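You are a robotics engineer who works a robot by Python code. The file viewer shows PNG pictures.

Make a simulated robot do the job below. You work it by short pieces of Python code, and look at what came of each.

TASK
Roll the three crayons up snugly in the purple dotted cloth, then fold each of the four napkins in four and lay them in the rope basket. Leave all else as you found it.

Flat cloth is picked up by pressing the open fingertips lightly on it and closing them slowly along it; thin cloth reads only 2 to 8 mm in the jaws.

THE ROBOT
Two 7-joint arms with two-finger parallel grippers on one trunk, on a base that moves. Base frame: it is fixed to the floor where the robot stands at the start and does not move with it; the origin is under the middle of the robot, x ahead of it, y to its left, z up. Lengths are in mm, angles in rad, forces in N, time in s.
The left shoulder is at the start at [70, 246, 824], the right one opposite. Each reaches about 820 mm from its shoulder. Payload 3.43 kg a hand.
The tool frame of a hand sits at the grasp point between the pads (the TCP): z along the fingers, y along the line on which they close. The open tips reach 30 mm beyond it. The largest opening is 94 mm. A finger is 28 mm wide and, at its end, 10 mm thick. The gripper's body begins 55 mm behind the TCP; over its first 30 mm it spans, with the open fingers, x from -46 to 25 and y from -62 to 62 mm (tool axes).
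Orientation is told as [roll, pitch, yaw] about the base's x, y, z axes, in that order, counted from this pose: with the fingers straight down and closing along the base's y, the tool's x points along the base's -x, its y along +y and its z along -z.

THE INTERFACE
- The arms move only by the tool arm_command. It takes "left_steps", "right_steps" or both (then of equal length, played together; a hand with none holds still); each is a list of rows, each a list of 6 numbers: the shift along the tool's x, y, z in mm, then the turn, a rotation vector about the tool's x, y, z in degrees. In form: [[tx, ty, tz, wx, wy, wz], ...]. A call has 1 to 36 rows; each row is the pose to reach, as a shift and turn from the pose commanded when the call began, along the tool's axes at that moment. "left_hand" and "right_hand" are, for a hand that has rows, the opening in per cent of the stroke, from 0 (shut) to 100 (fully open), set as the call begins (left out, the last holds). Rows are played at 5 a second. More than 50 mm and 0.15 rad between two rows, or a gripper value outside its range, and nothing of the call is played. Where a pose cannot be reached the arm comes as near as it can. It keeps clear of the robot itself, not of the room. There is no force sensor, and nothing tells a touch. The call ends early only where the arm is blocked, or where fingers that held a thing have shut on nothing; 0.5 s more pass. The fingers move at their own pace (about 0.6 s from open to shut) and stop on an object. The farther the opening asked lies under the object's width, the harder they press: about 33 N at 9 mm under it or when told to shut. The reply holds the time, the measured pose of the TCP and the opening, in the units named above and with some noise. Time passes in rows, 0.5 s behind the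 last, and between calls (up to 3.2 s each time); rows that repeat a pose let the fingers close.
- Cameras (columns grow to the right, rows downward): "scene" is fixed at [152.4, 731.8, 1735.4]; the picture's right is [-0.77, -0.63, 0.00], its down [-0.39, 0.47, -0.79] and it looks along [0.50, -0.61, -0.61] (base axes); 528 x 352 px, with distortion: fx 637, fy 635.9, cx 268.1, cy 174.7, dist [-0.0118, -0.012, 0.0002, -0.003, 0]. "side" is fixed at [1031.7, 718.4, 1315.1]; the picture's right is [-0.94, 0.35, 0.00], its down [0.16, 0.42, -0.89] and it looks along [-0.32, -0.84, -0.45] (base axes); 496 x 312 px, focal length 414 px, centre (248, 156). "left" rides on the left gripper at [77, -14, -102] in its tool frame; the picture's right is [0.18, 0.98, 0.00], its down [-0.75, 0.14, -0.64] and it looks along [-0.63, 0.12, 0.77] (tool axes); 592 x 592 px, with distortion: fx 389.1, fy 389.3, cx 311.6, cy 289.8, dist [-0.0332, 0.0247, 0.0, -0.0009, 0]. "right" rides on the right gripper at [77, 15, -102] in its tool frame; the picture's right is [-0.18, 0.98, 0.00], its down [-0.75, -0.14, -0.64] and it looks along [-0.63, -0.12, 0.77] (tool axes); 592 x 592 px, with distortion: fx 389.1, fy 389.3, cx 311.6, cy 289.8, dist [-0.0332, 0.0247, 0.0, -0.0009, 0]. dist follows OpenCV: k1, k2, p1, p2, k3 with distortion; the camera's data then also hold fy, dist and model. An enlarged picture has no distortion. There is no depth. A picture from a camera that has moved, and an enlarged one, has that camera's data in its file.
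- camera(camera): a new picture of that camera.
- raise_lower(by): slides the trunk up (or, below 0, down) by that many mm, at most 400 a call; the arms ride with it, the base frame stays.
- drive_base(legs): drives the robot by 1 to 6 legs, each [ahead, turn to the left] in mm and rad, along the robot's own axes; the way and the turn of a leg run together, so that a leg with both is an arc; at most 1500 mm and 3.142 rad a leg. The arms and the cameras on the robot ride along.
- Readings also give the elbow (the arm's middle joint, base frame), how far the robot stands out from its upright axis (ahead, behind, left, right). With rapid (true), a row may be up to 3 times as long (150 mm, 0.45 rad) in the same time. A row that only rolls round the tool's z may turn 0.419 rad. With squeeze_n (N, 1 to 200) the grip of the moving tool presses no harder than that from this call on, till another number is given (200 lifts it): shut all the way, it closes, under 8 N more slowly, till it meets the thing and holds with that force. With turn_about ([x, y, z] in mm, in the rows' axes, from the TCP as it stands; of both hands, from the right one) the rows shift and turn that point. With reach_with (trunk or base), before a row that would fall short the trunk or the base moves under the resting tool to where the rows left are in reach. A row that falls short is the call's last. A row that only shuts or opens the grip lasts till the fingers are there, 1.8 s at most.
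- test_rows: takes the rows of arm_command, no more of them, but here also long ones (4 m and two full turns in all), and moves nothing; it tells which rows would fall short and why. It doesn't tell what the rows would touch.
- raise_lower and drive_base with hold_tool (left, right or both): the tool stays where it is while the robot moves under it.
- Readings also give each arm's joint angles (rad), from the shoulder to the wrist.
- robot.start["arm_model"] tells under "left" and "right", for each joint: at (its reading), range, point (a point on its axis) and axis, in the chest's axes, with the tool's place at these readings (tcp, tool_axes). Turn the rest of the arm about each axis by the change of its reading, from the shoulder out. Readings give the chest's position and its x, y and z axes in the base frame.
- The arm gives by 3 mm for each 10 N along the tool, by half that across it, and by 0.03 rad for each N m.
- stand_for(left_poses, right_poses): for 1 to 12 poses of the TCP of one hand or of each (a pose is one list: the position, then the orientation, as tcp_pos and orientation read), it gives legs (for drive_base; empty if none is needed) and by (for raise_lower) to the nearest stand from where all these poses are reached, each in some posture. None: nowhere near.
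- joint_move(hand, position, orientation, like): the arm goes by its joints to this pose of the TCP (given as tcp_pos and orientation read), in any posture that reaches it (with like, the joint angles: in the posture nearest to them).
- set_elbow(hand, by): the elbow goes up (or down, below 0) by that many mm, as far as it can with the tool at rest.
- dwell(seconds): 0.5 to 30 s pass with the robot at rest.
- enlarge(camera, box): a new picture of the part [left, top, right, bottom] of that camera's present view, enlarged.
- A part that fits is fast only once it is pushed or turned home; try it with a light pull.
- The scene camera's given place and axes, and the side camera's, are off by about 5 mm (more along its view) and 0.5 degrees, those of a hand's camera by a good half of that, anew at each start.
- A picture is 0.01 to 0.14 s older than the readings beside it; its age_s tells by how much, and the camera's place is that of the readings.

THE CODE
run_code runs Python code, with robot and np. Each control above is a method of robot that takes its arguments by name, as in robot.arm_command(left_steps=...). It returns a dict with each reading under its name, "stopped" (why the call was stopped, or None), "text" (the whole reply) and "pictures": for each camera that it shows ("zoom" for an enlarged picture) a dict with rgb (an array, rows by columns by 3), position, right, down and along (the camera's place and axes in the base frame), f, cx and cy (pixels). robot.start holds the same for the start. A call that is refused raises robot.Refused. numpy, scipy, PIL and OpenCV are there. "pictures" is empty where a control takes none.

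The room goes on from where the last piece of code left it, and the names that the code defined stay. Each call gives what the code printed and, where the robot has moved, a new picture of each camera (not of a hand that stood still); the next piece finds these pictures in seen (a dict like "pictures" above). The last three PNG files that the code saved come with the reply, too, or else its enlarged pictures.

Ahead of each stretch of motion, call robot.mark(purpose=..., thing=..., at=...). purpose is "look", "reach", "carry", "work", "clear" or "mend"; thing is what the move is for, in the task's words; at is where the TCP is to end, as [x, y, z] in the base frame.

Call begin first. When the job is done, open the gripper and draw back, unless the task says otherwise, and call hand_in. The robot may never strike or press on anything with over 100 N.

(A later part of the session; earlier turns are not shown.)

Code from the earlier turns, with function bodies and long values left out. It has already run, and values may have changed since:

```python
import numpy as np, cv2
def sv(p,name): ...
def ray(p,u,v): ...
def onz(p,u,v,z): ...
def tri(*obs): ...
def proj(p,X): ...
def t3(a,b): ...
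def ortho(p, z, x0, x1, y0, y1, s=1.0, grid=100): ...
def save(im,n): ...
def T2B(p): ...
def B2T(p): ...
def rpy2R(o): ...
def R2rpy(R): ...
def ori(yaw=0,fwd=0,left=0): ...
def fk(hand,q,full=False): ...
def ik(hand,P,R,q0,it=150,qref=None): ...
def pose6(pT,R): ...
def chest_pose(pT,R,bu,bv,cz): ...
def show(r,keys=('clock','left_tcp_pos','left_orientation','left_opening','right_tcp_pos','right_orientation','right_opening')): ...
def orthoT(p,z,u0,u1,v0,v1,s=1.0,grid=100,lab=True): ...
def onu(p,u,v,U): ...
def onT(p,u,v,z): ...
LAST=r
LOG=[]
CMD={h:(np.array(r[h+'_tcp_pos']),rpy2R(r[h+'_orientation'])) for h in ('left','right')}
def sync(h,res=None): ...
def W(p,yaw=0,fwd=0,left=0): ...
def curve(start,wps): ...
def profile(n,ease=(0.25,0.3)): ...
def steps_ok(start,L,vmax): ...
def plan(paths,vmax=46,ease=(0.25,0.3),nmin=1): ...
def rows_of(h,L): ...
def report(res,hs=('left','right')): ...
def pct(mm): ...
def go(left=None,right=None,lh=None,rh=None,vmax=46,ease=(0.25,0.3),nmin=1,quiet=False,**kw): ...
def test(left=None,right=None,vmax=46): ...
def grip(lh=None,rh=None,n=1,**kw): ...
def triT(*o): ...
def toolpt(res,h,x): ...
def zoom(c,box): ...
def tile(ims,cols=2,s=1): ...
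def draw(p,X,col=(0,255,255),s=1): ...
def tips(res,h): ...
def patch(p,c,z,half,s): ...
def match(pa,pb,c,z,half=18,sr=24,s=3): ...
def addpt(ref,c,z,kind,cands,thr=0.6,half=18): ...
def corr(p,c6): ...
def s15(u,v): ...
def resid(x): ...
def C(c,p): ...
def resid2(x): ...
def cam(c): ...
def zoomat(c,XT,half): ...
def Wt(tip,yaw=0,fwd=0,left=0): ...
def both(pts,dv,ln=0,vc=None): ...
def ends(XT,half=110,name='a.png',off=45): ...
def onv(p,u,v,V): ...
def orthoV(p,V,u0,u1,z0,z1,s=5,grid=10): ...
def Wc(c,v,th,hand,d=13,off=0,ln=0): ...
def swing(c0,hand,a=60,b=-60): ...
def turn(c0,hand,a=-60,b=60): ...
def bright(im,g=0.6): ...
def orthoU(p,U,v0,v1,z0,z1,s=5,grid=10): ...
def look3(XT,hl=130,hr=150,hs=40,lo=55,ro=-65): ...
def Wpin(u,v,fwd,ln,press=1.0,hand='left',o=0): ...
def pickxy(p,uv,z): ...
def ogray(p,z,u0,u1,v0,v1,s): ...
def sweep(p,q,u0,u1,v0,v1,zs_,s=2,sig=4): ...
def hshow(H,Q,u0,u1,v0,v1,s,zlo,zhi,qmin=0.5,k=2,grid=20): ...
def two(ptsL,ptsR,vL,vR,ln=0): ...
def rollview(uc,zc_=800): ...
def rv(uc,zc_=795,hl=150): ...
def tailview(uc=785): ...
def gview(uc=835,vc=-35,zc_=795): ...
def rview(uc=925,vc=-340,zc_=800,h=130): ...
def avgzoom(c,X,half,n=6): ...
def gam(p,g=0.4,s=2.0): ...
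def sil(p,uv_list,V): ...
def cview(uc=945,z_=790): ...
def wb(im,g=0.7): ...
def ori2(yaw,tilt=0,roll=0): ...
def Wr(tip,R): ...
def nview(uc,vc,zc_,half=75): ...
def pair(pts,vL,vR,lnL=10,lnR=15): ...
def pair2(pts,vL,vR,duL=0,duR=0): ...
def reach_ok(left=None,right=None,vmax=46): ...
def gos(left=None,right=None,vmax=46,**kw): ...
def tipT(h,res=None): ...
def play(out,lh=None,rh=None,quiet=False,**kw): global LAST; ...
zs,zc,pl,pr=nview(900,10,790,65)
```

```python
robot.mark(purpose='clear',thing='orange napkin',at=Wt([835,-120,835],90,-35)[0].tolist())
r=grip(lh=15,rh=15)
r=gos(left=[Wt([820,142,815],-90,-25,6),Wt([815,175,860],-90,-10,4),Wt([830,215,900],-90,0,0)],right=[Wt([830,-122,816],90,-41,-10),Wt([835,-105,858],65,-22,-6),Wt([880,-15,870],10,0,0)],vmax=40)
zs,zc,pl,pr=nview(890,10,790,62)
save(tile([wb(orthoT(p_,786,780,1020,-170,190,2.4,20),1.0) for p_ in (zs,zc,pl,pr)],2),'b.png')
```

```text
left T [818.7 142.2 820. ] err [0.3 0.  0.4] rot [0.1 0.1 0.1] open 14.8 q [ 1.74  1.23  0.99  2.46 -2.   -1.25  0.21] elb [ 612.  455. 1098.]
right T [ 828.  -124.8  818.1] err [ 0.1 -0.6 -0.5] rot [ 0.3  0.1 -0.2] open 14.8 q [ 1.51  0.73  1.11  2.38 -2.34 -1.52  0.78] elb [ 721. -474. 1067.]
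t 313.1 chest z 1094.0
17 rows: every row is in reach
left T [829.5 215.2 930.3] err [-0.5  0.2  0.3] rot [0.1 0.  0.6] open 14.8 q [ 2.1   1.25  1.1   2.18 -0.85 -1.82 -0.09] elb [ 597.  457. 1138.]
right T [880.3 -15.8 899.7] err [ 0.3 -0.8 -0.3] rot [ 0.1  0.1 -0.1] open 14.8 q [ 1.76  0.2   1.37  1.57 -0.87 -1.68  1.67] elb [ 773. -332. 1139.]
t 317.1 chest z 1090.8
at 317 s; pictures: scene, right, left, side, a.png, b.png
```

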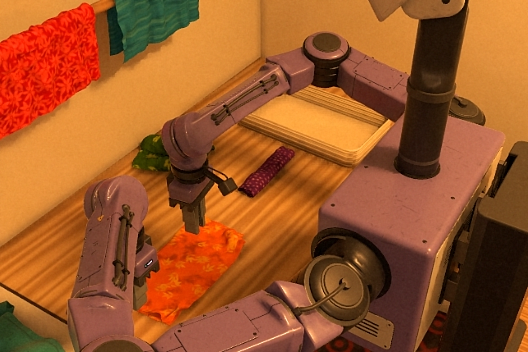

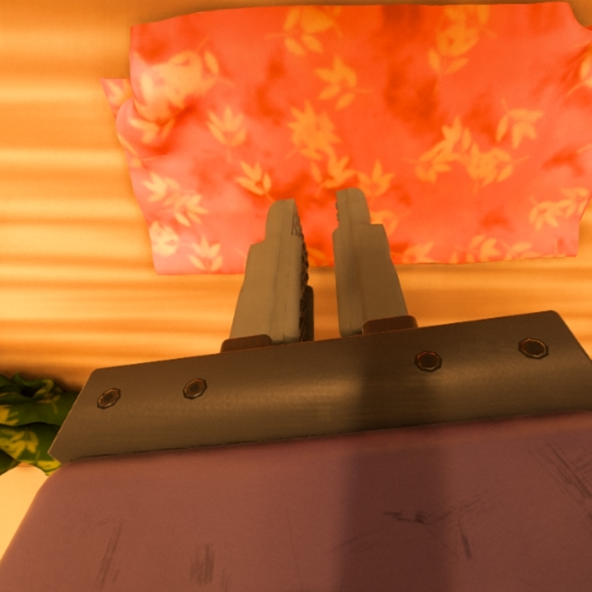

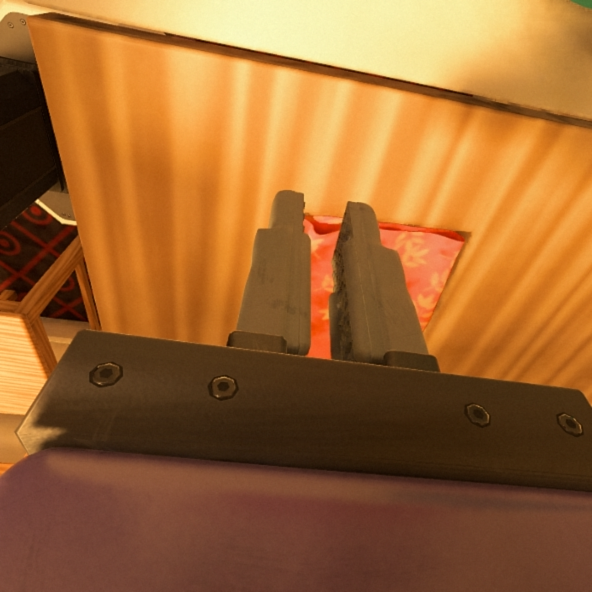

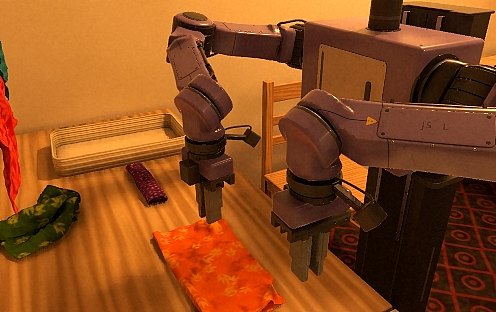

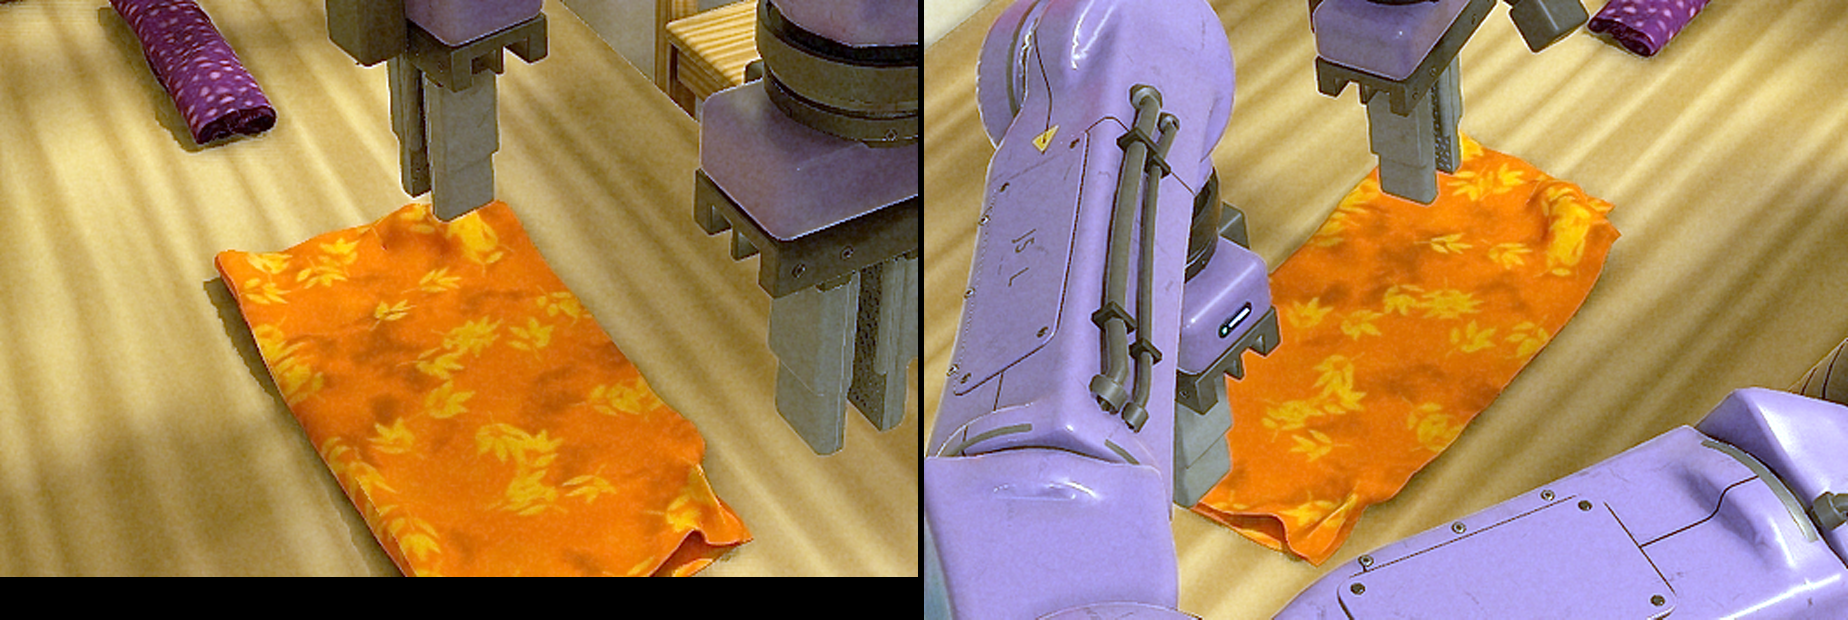

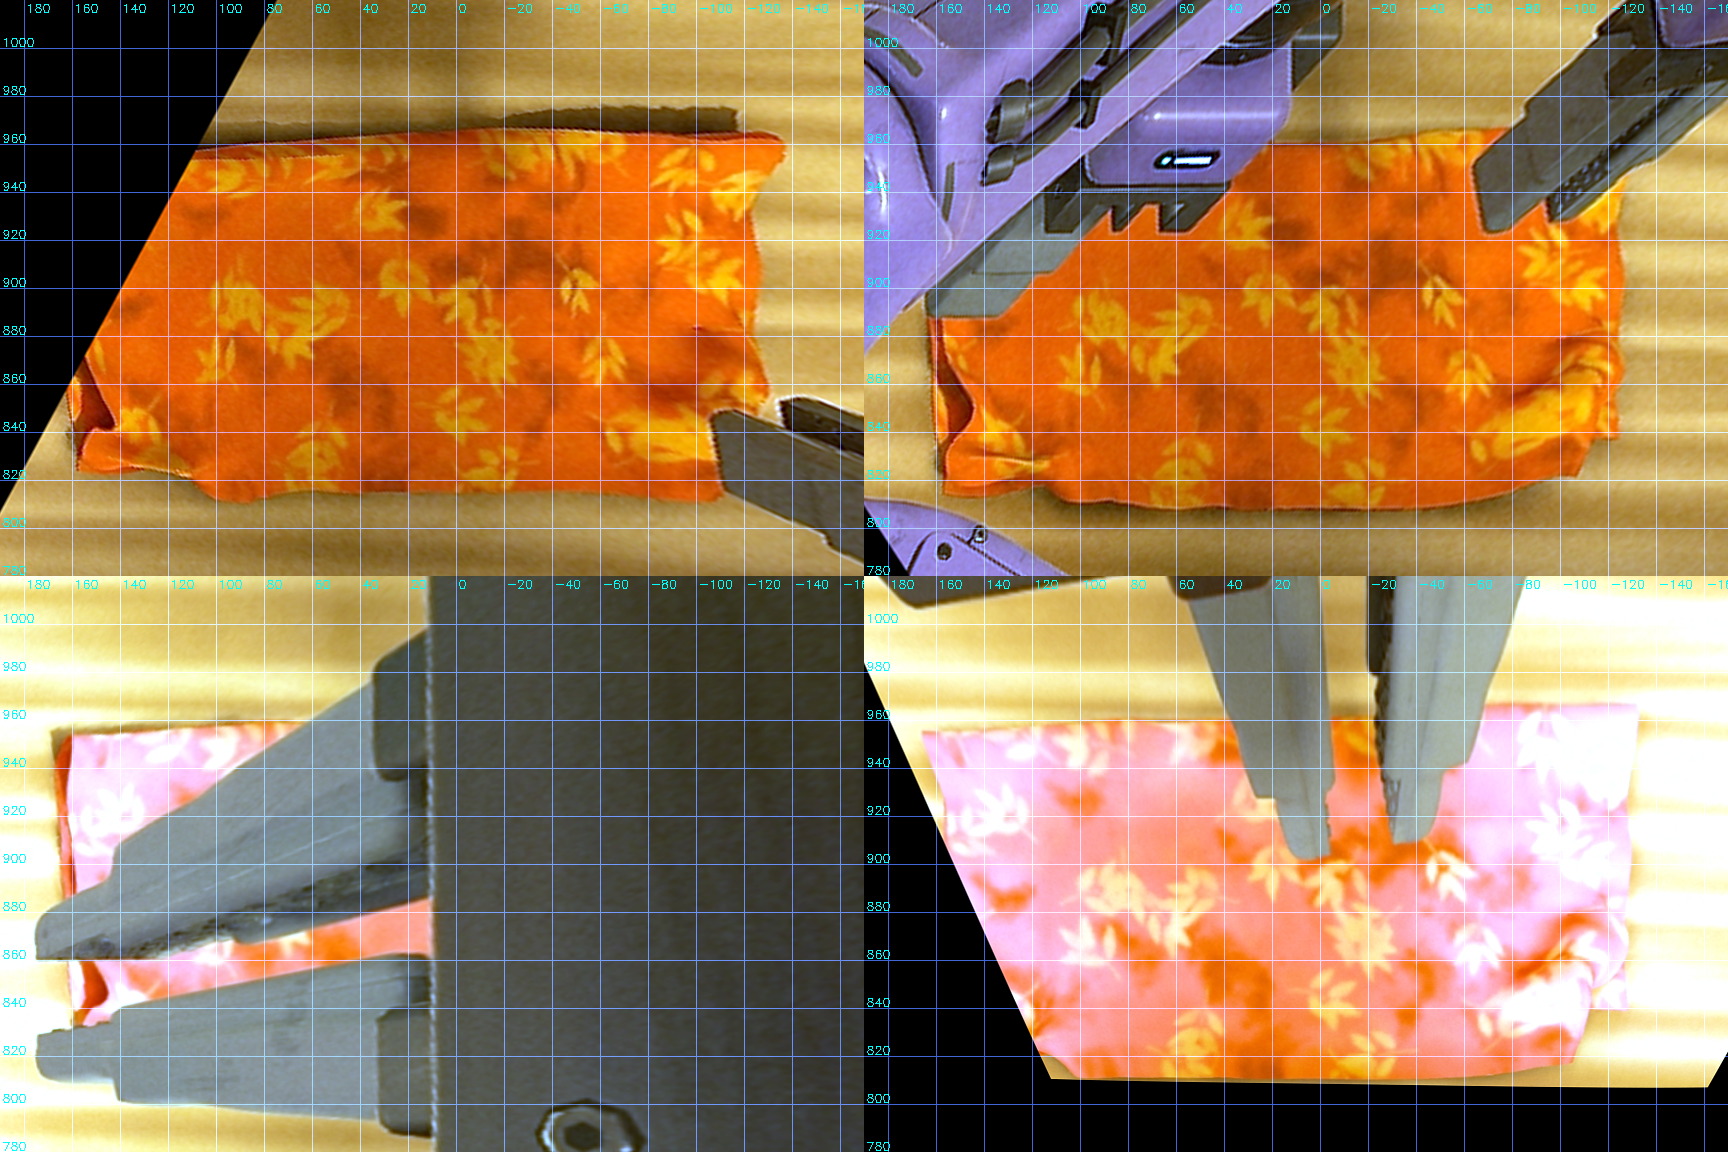

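```python
import inspect
print(tipT('left'),tipT('right'))
ps=cam('side'); pc=cam('scene')
from PIL import Image
Image.fromarray(ps['rgb']).resize((1488,936),Image.LANCZOS).save('a.png')
Image.fromarray(pc['rgb']).resize((1584,1056),Image.LANCZOS).save('b.png')
```

```text
[829.5 215.3 900.3] [880.2 -15.7 869.7]
at 317 s; pictures: a.png, b.png
```

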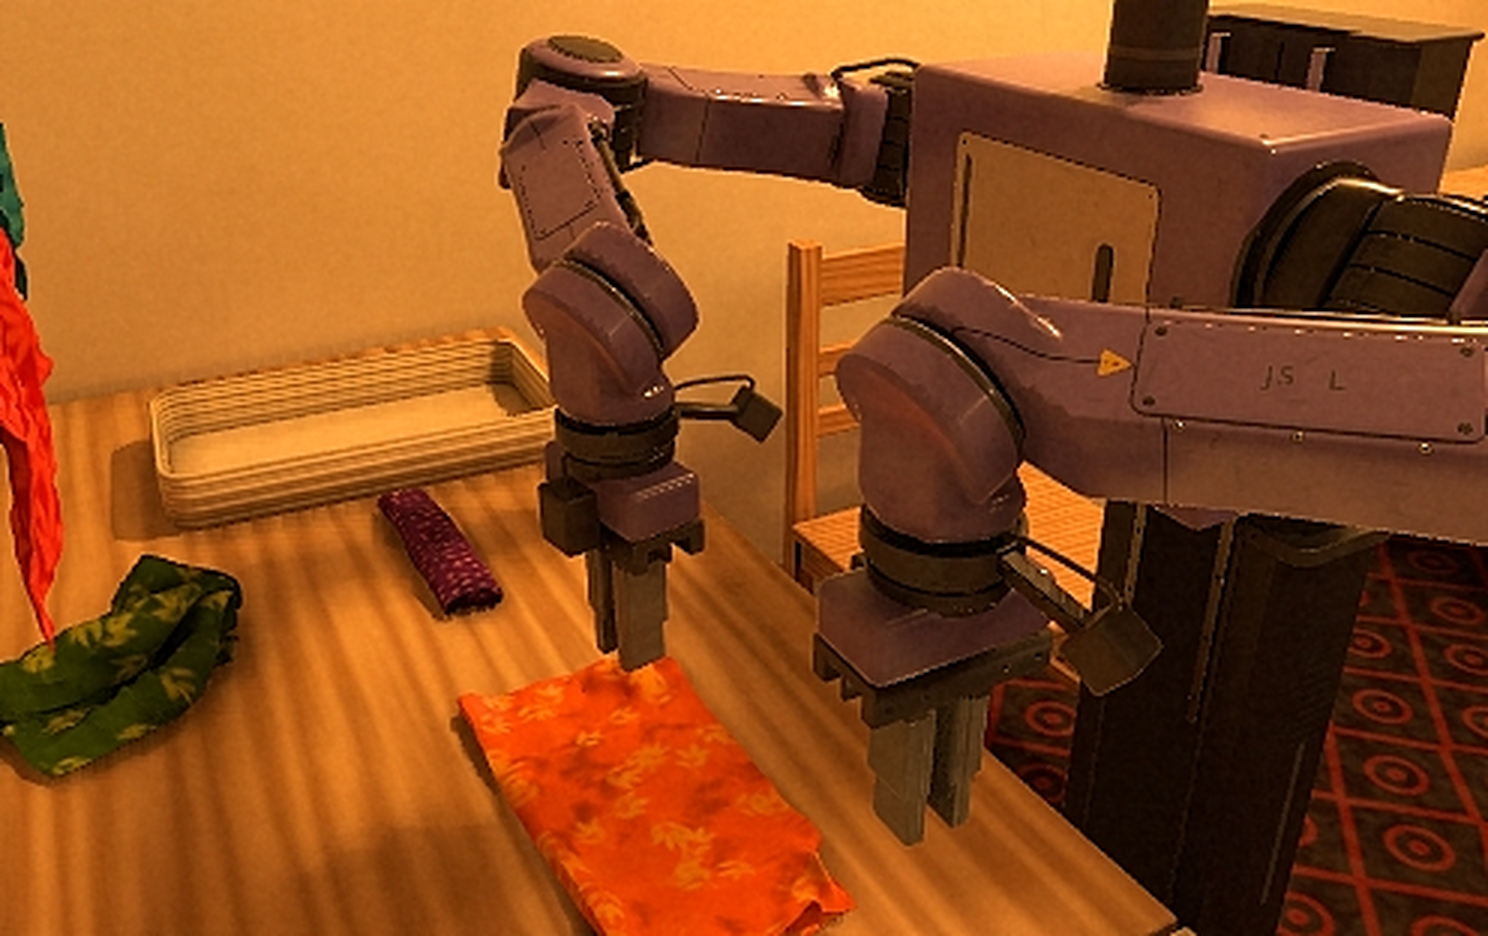

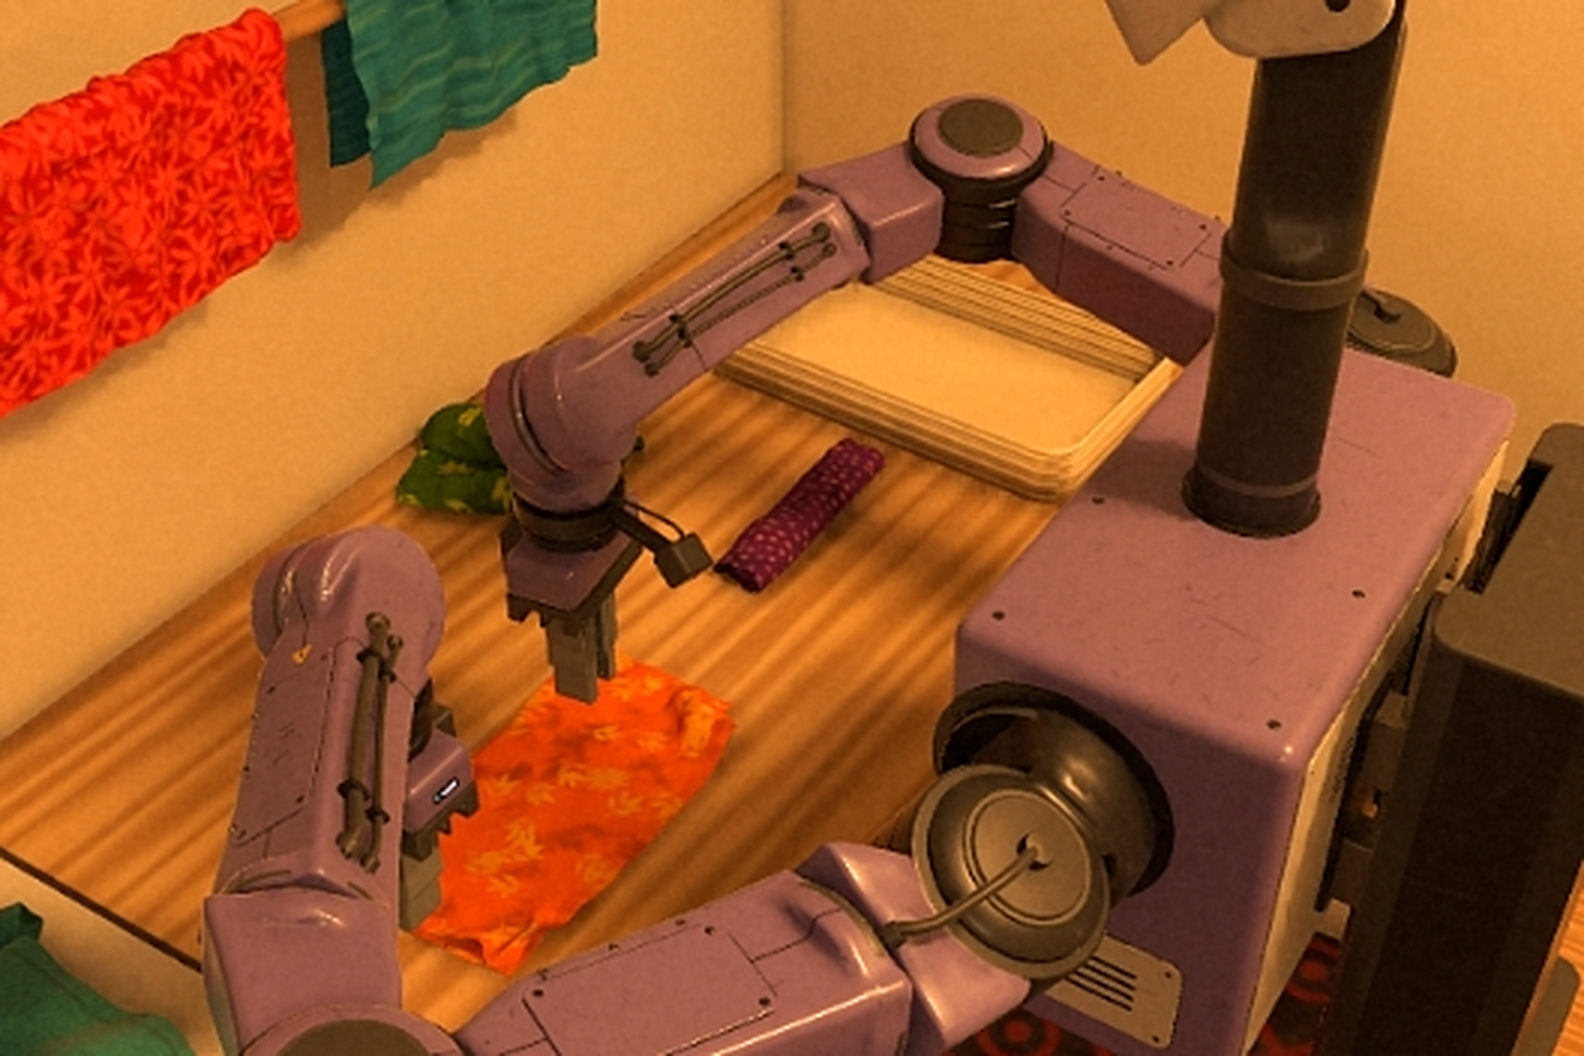

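```python
zs=avgzoom('side',[935,-600,800],62,4); zc=avgzoom('scene',[935,-600,800],62,4)
save(tile([cv2.resize(wb(zs['rgb'],0.9),None,fx=1.85,fy=1.85,interpolation=cv2.INTER_CUBIC),cv2.resize(wb(zc['rgb'],0.9),None,fx=1.75,fy=1.75,interpolation=cv2.INTER_CUBIC)],2),'a.png')
print(zs['rgb'].shape,zc['rgb'].shape)
zs2=avgzoom('side',[886,17,782],80,4); zc2=avgzoom('scene',[886,17,782],75,4); pr=cam('right'); pl=cam('left')
save(tile([orthoT(wb_p,784,770,1000,-170,200,2.4,50) for wb_p in (zs2,zc2,pr,pl)],2),'b.png')
```

```text
(312, 496, 3) (354, 528, 3)
at 317 s; pictures: a.png, b.png
```

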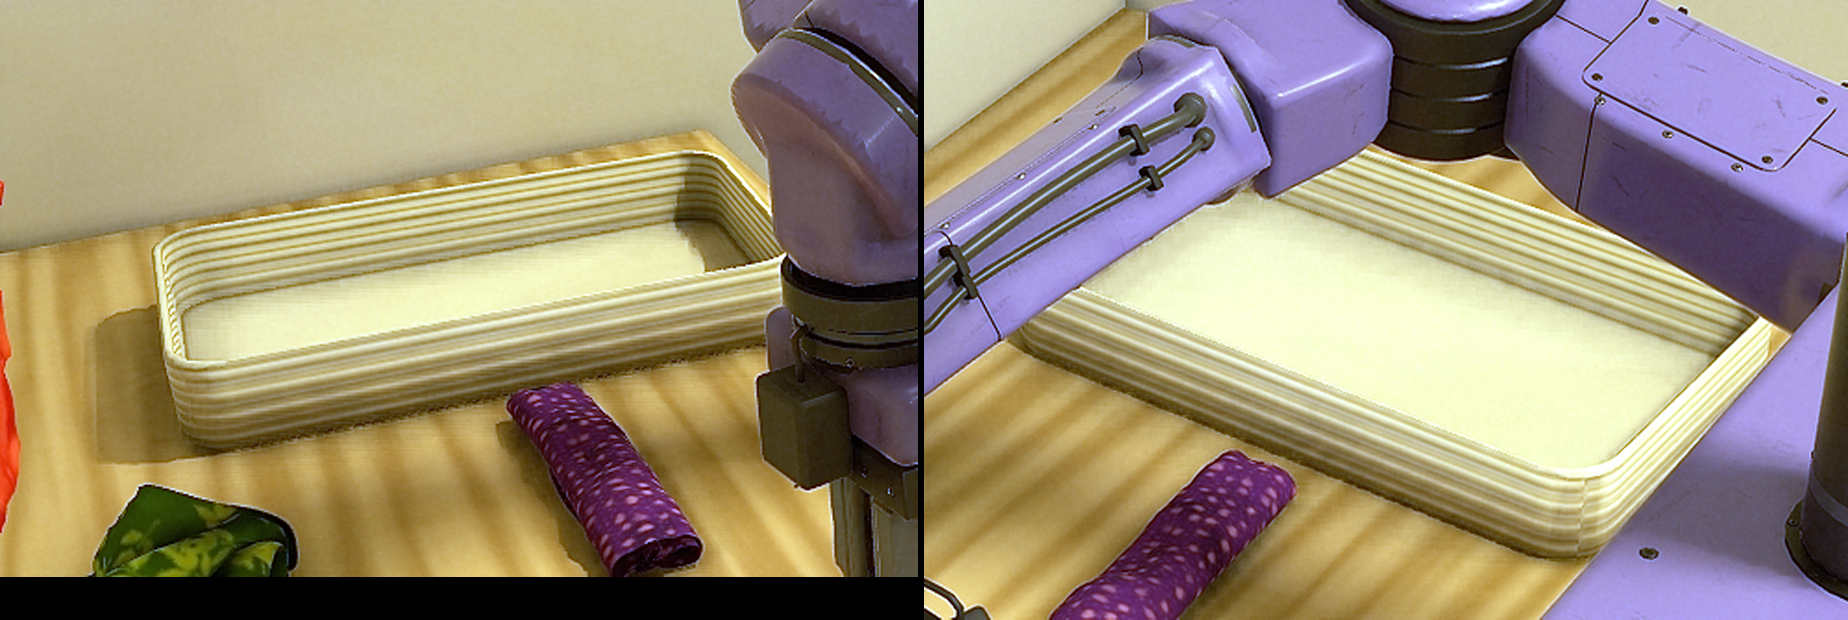

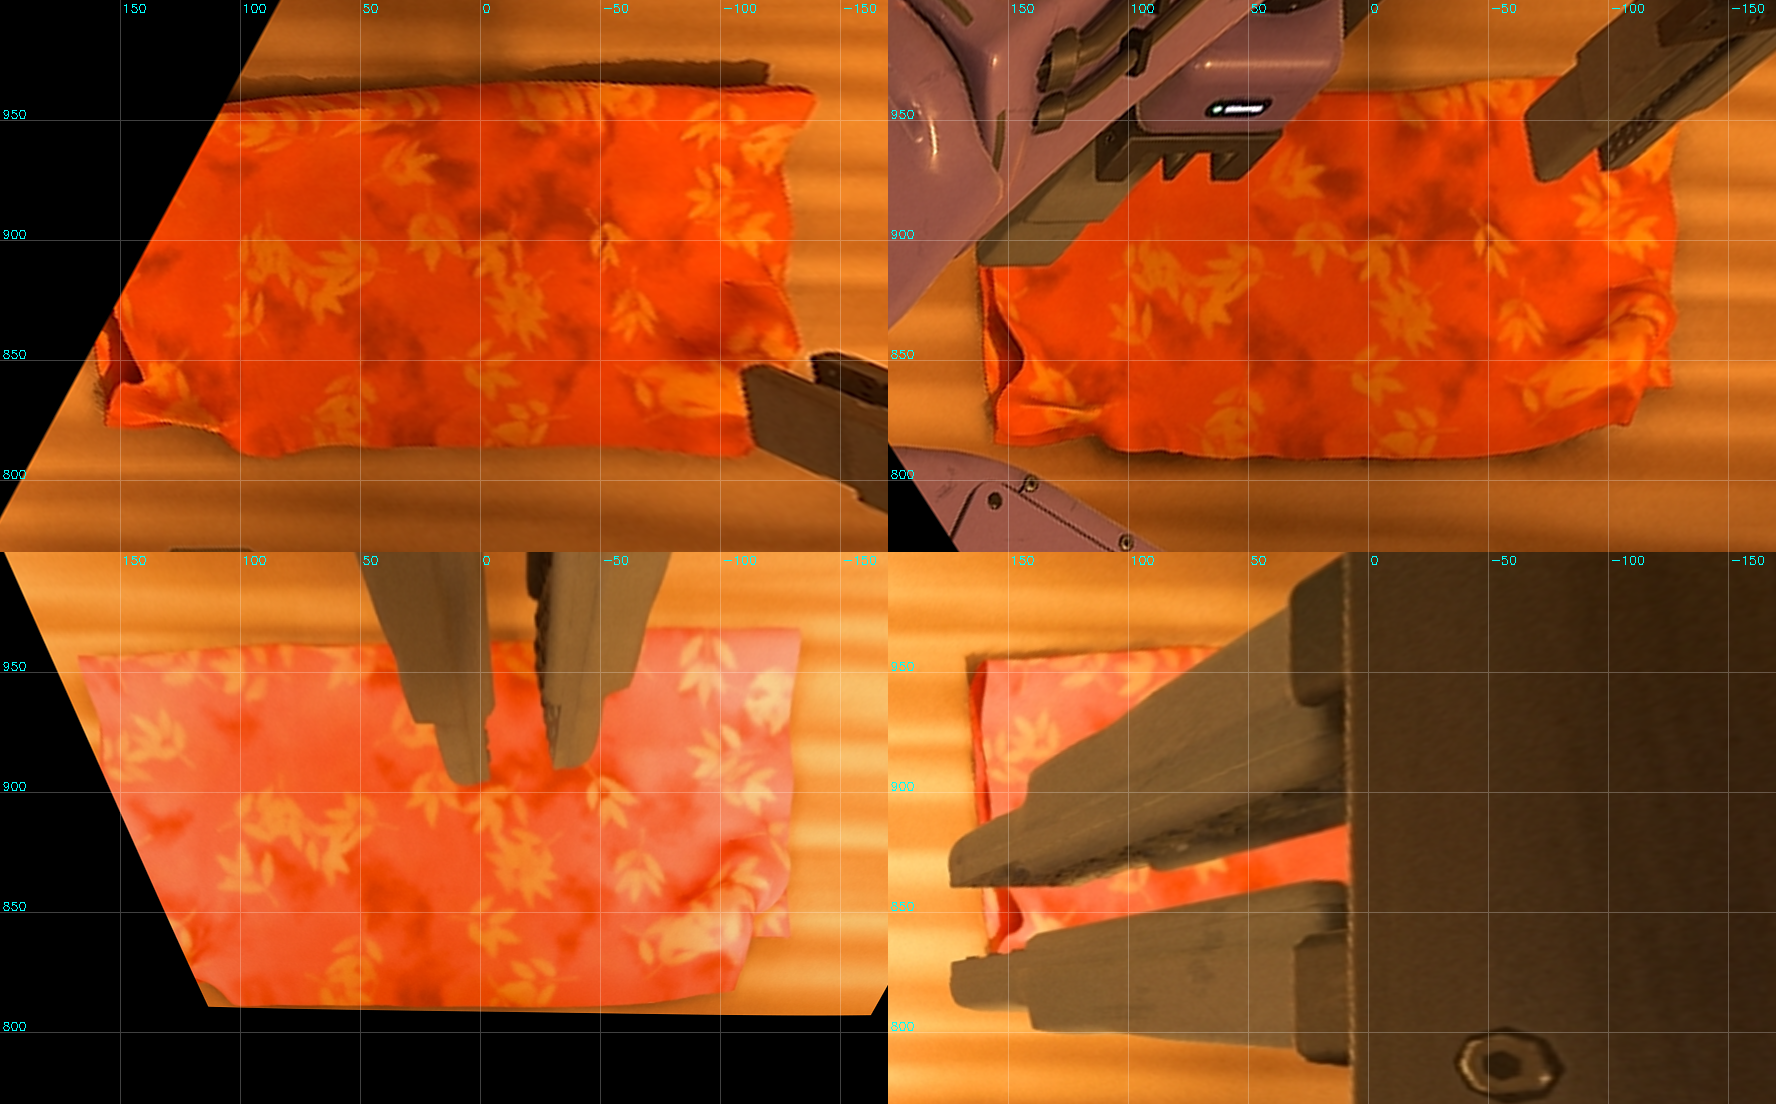

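```python
def wbp(p,g=0.9):
    q=dict(p); q['rgb']=wb(p['rgb'],g); return q
ims=[]
for z in (785,830):
    for p in (zs,zc):
        ims.append(orthoT(wbp(p),z,710,1180,-770,-430,1.35,50))
save(tile(ims,4),'a.png')
```

```text
at 317 s; pictures: a.png
```

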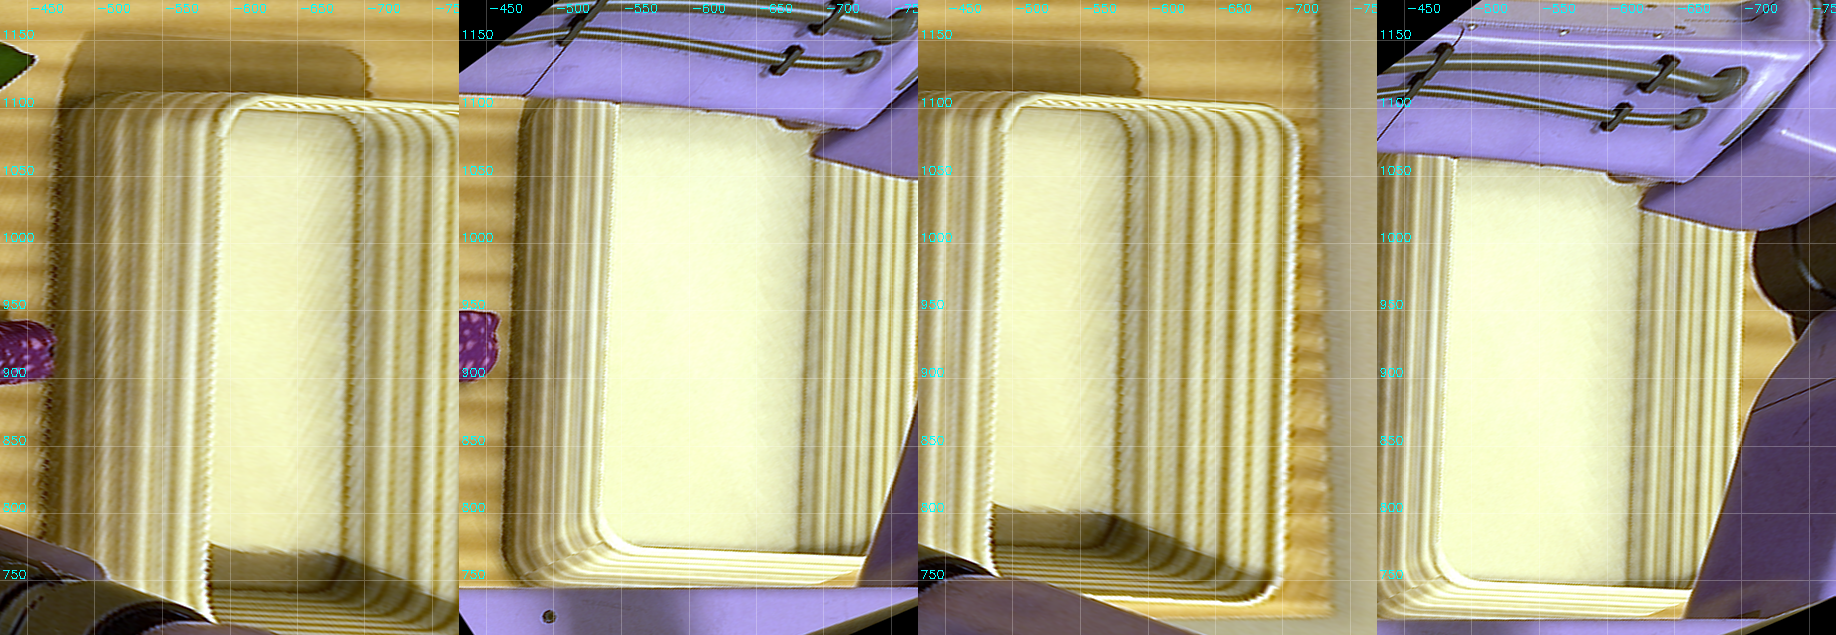

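```python
robot.mark(purpose='reach',thing='orange napkin',at=list(map(float,Wt([886,16,780.2],1.5)[0])))
r=go(right=[Wt([885,10,825],3),Wt([886,16,797],1.5),Wt([886,16,780.2],1.5)],rh=32,vmax=30,ease=(0.25,0.55))
r=grip(rh=0,squeeze_n=7)
r=grip(rh=0,squeeze_n=20) if False else r
print(tipT('right'))
zs,zc,pl,pr=nview(886,16,790,62)
save(pr['rgb'],'b.png')
```

```text
right T [886.1  15.9 811.4] err [ 0.1 -0.1  1.2] rot [0.1 0.  0.2] open 31.9 q [ 1.61  0.05  1.27  1.4  -1.03 -1.52  1.74] elb [ 779. -289. 1094.]
t 318.5 chest z 1092.0
right T [885.9  15.8 811.3] err [-0.1 -0.2  1.1] rot [ 0.1 -0.1  0.2] open 2.3 q [ 1.61  0.05  1.27  1.4  -1.04 -1.52  1.74] elb [ 779. -289. 1093.]
t 321.1 chest z 1091.8
[885.9  15.9 781.3]
at 321 s; pictures: scene, right, side, a.png, b.png
```

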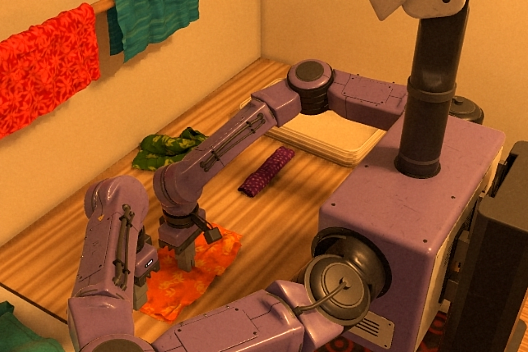

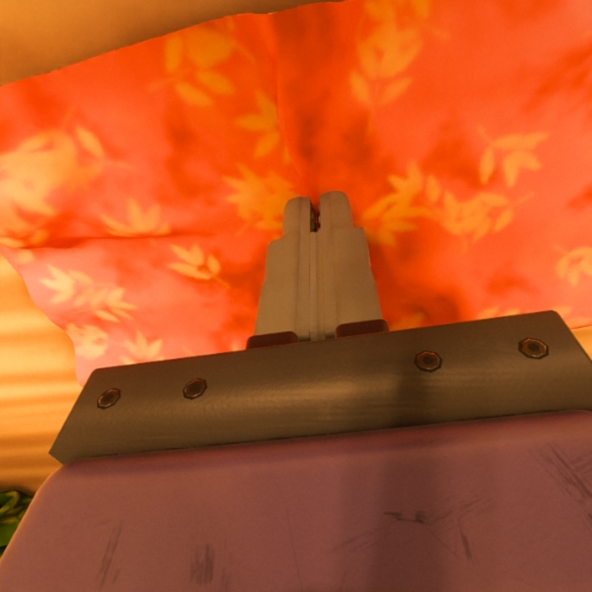

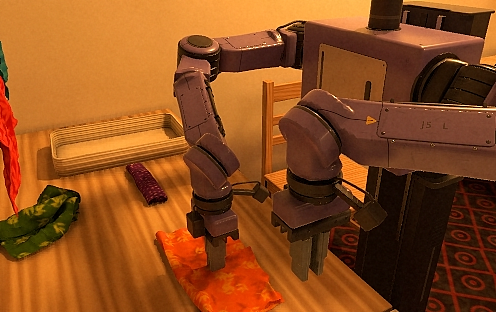

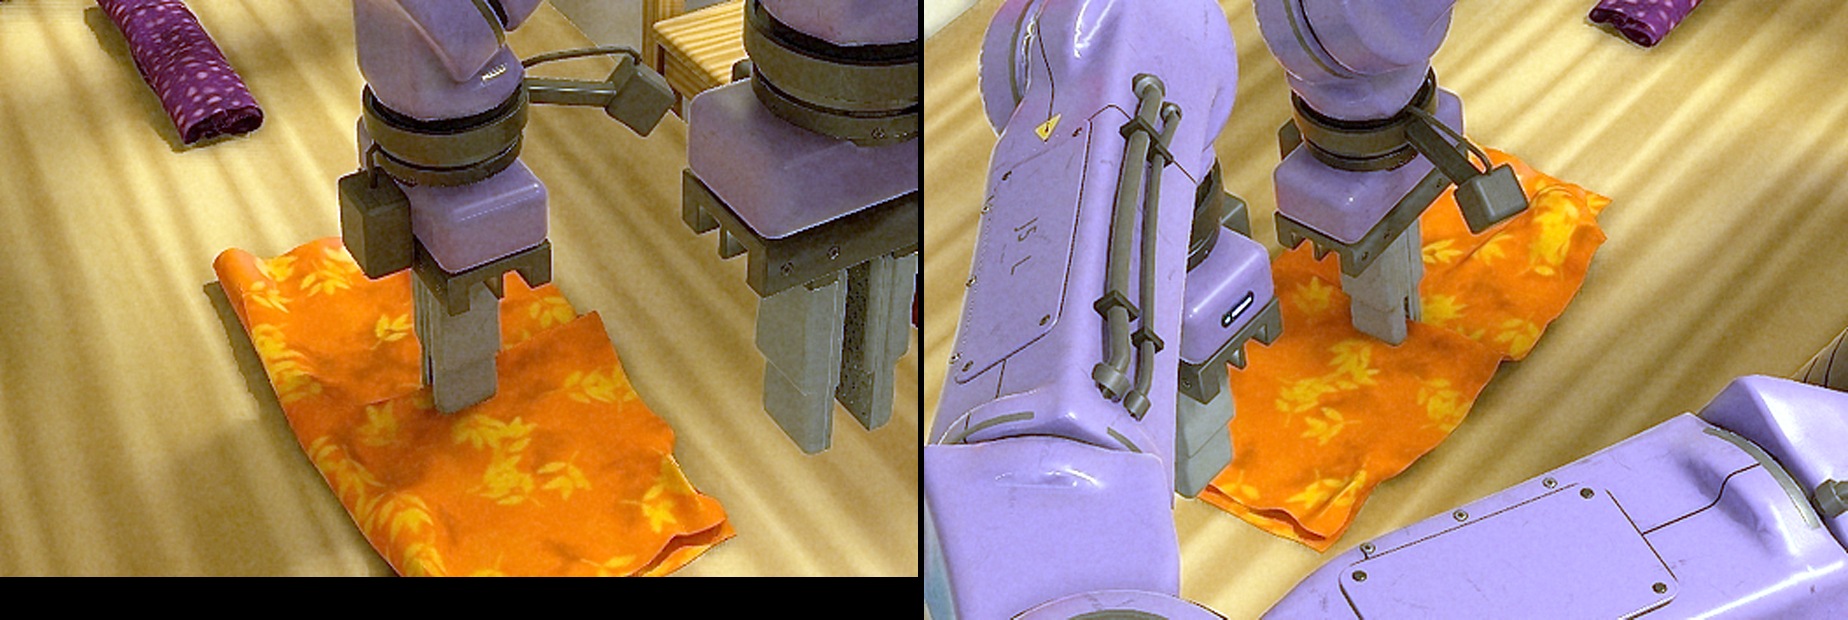

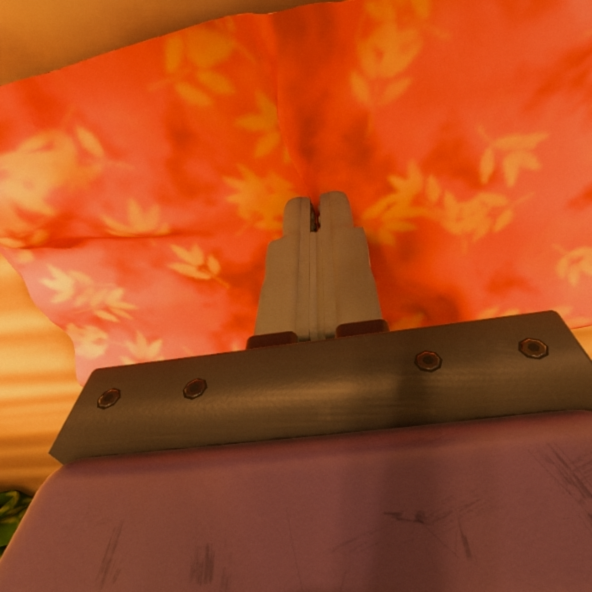

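```python
zs3=avgzoom('side',[886,17,782],80,3); zc3=avgzoom('scene',[886,17,782],75,3)
save(tile([orthoT(p,784,770,1000,-170,200,2.4,50) for p in (zs2,zc2,zs3,zc3)],2),'b.png')
```

```text
at 321 s; pictures: b.png
```

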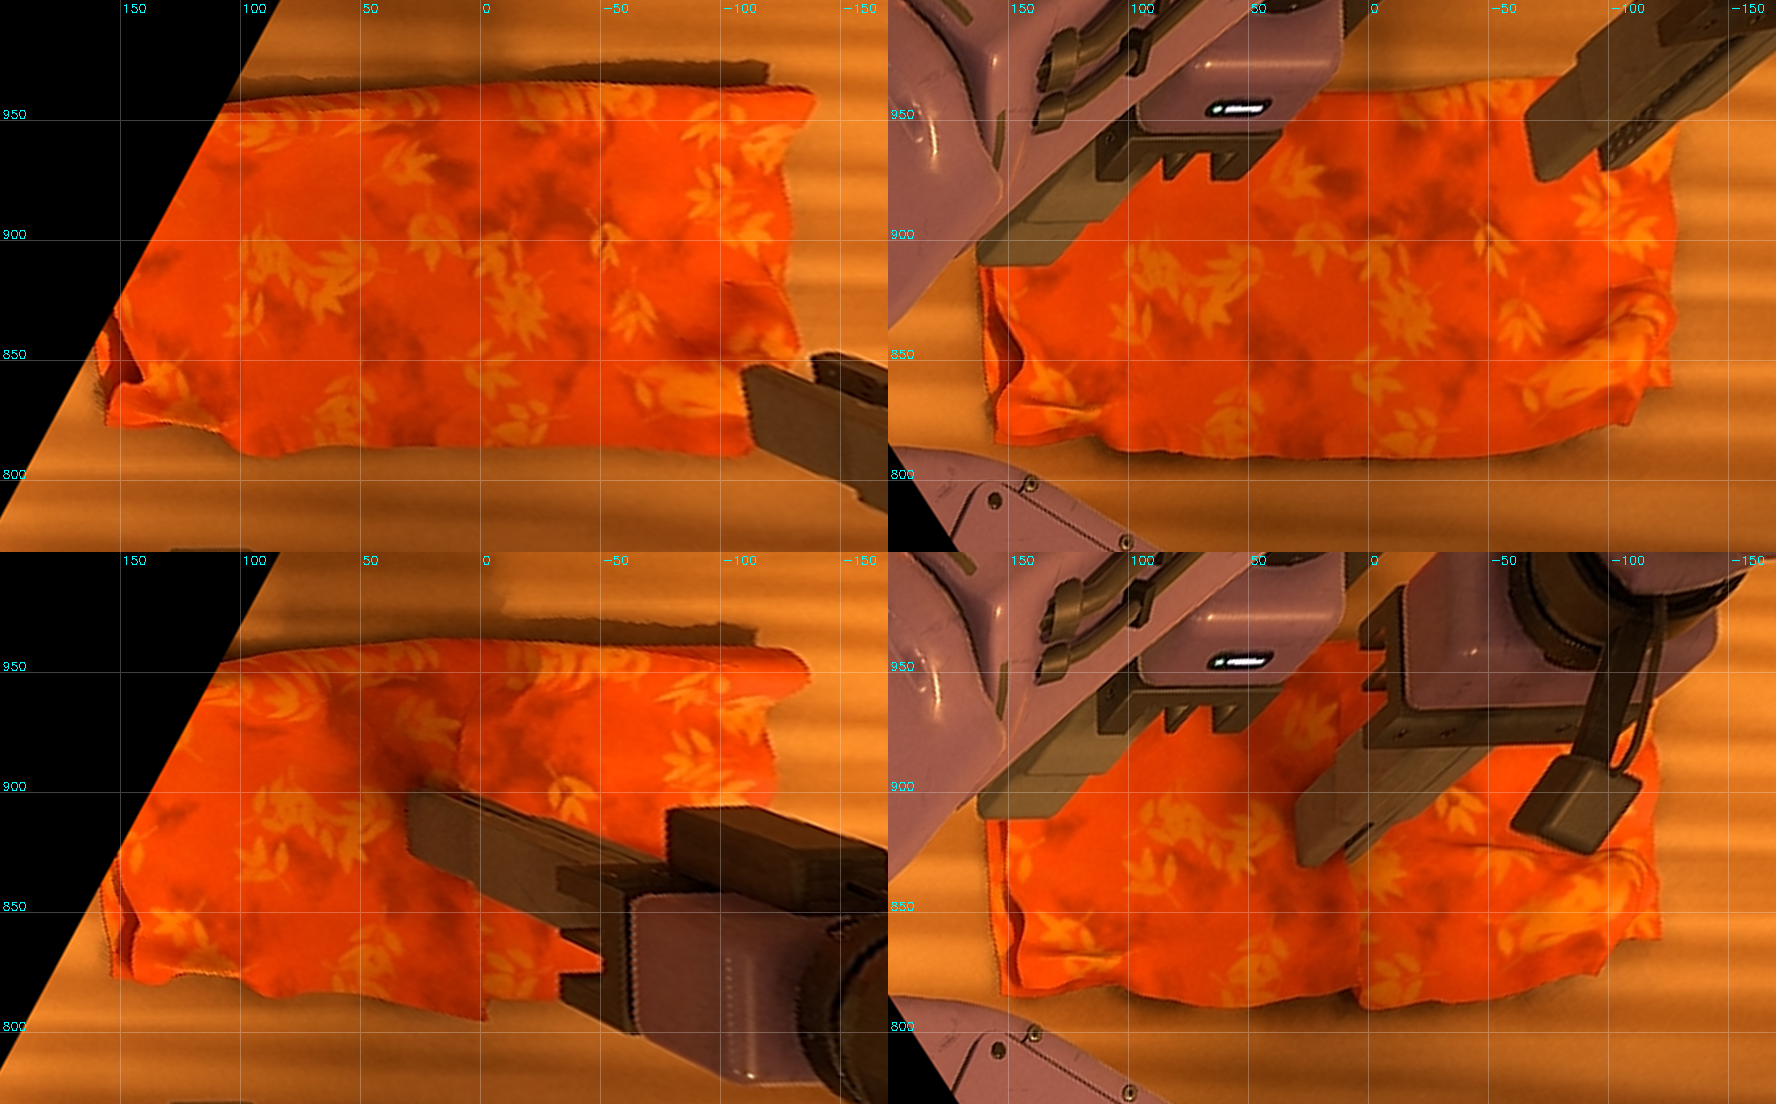

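```python
robot.mark(purpose='work',thing='orange napkin',at=list(map(float,Wt([886,16,815],1.5)[0])))
r=go(right=[Wt([886,16,815],1.5)],vmax=10,ease=(0.5,0.2),squeeze_n=20)
zs,zc,pl,pr=nview(886,16,795,62)
save(tile([pl['rgb'],pr['rgb']],2),'b.png')
```

```text
right T [886.2  15.9 845.1] err [ 0.2 -0.1  0.1] rot [ 0.1 -0.1  0.2] open 1.9 q [ 1.66  0.07  1.31  1.43 -0.98 -1.58  1.77] elb [ 778. -294. 1111.]
t 322.7 chest z 1094.1
at 323 s; pictures: scene, right, side, a.png, b.png
```

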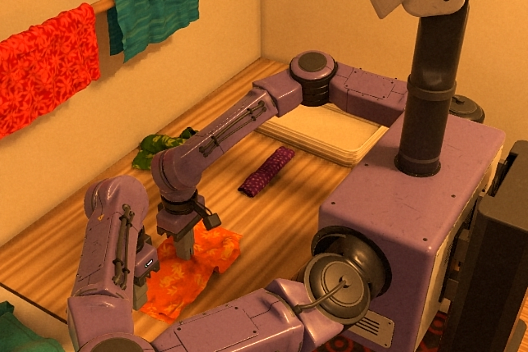

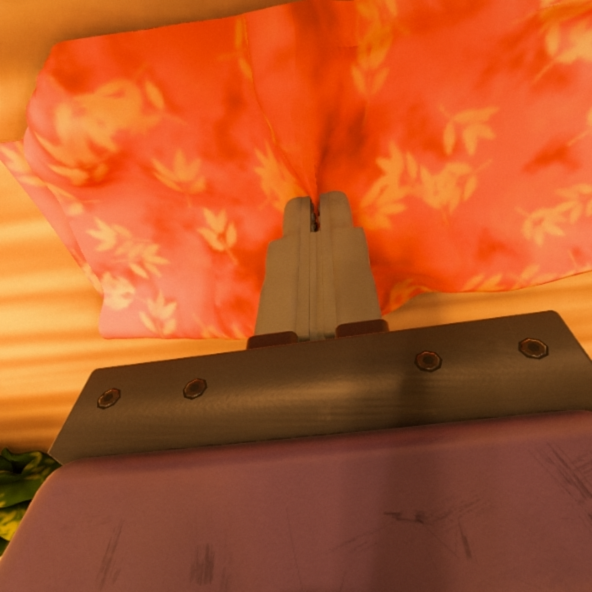

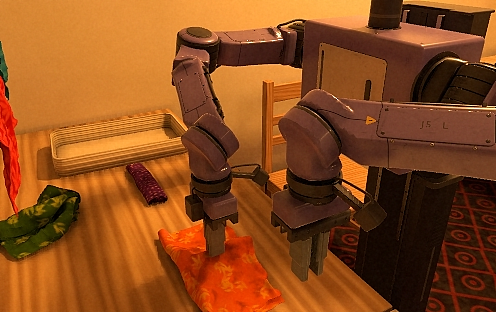

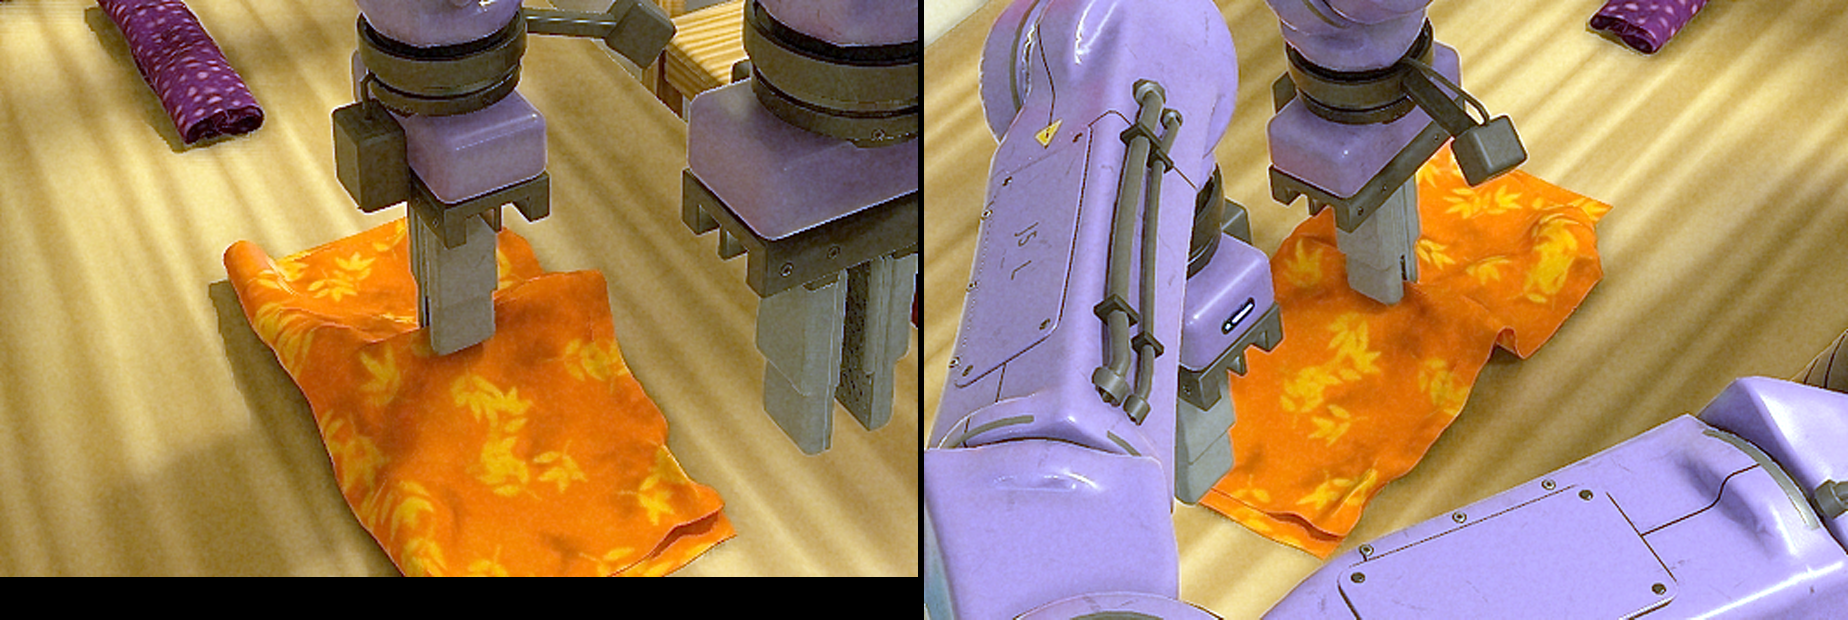

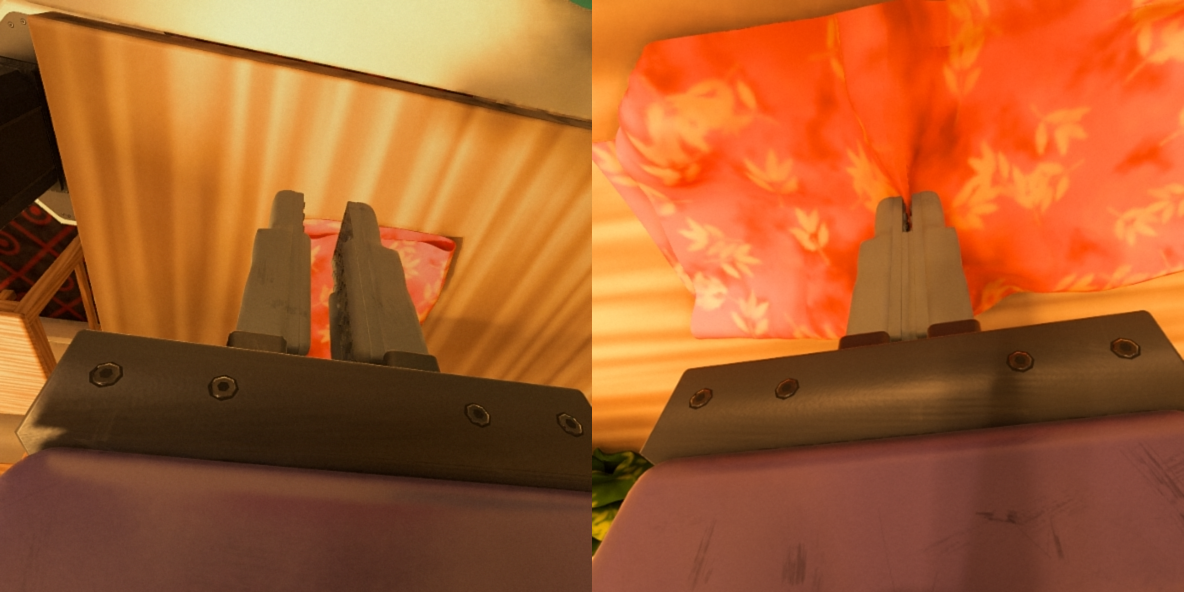

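```python
zs4=avgzoom('side',[886,17,782],80,3); zc4=avgzoom('scene',[886,17,782],75,3)
save(tile([orthoT(p,784,770,1000,-170,200,2.4,50) for p in (zs3,zc3,zs4,zc4)],2),'b.png')
z=avgzoom('scene',[830,10,795],26,4); save(cv2.resize(gam(z,0.7,1.0) if False else wb(z['rgb'],0.7),None,fx=2.5,fy=2.5,interpolation=cv2.INTER_CUBIC),'a.png')
```

```text
at 323 s; pictures: b.png, a.png
```

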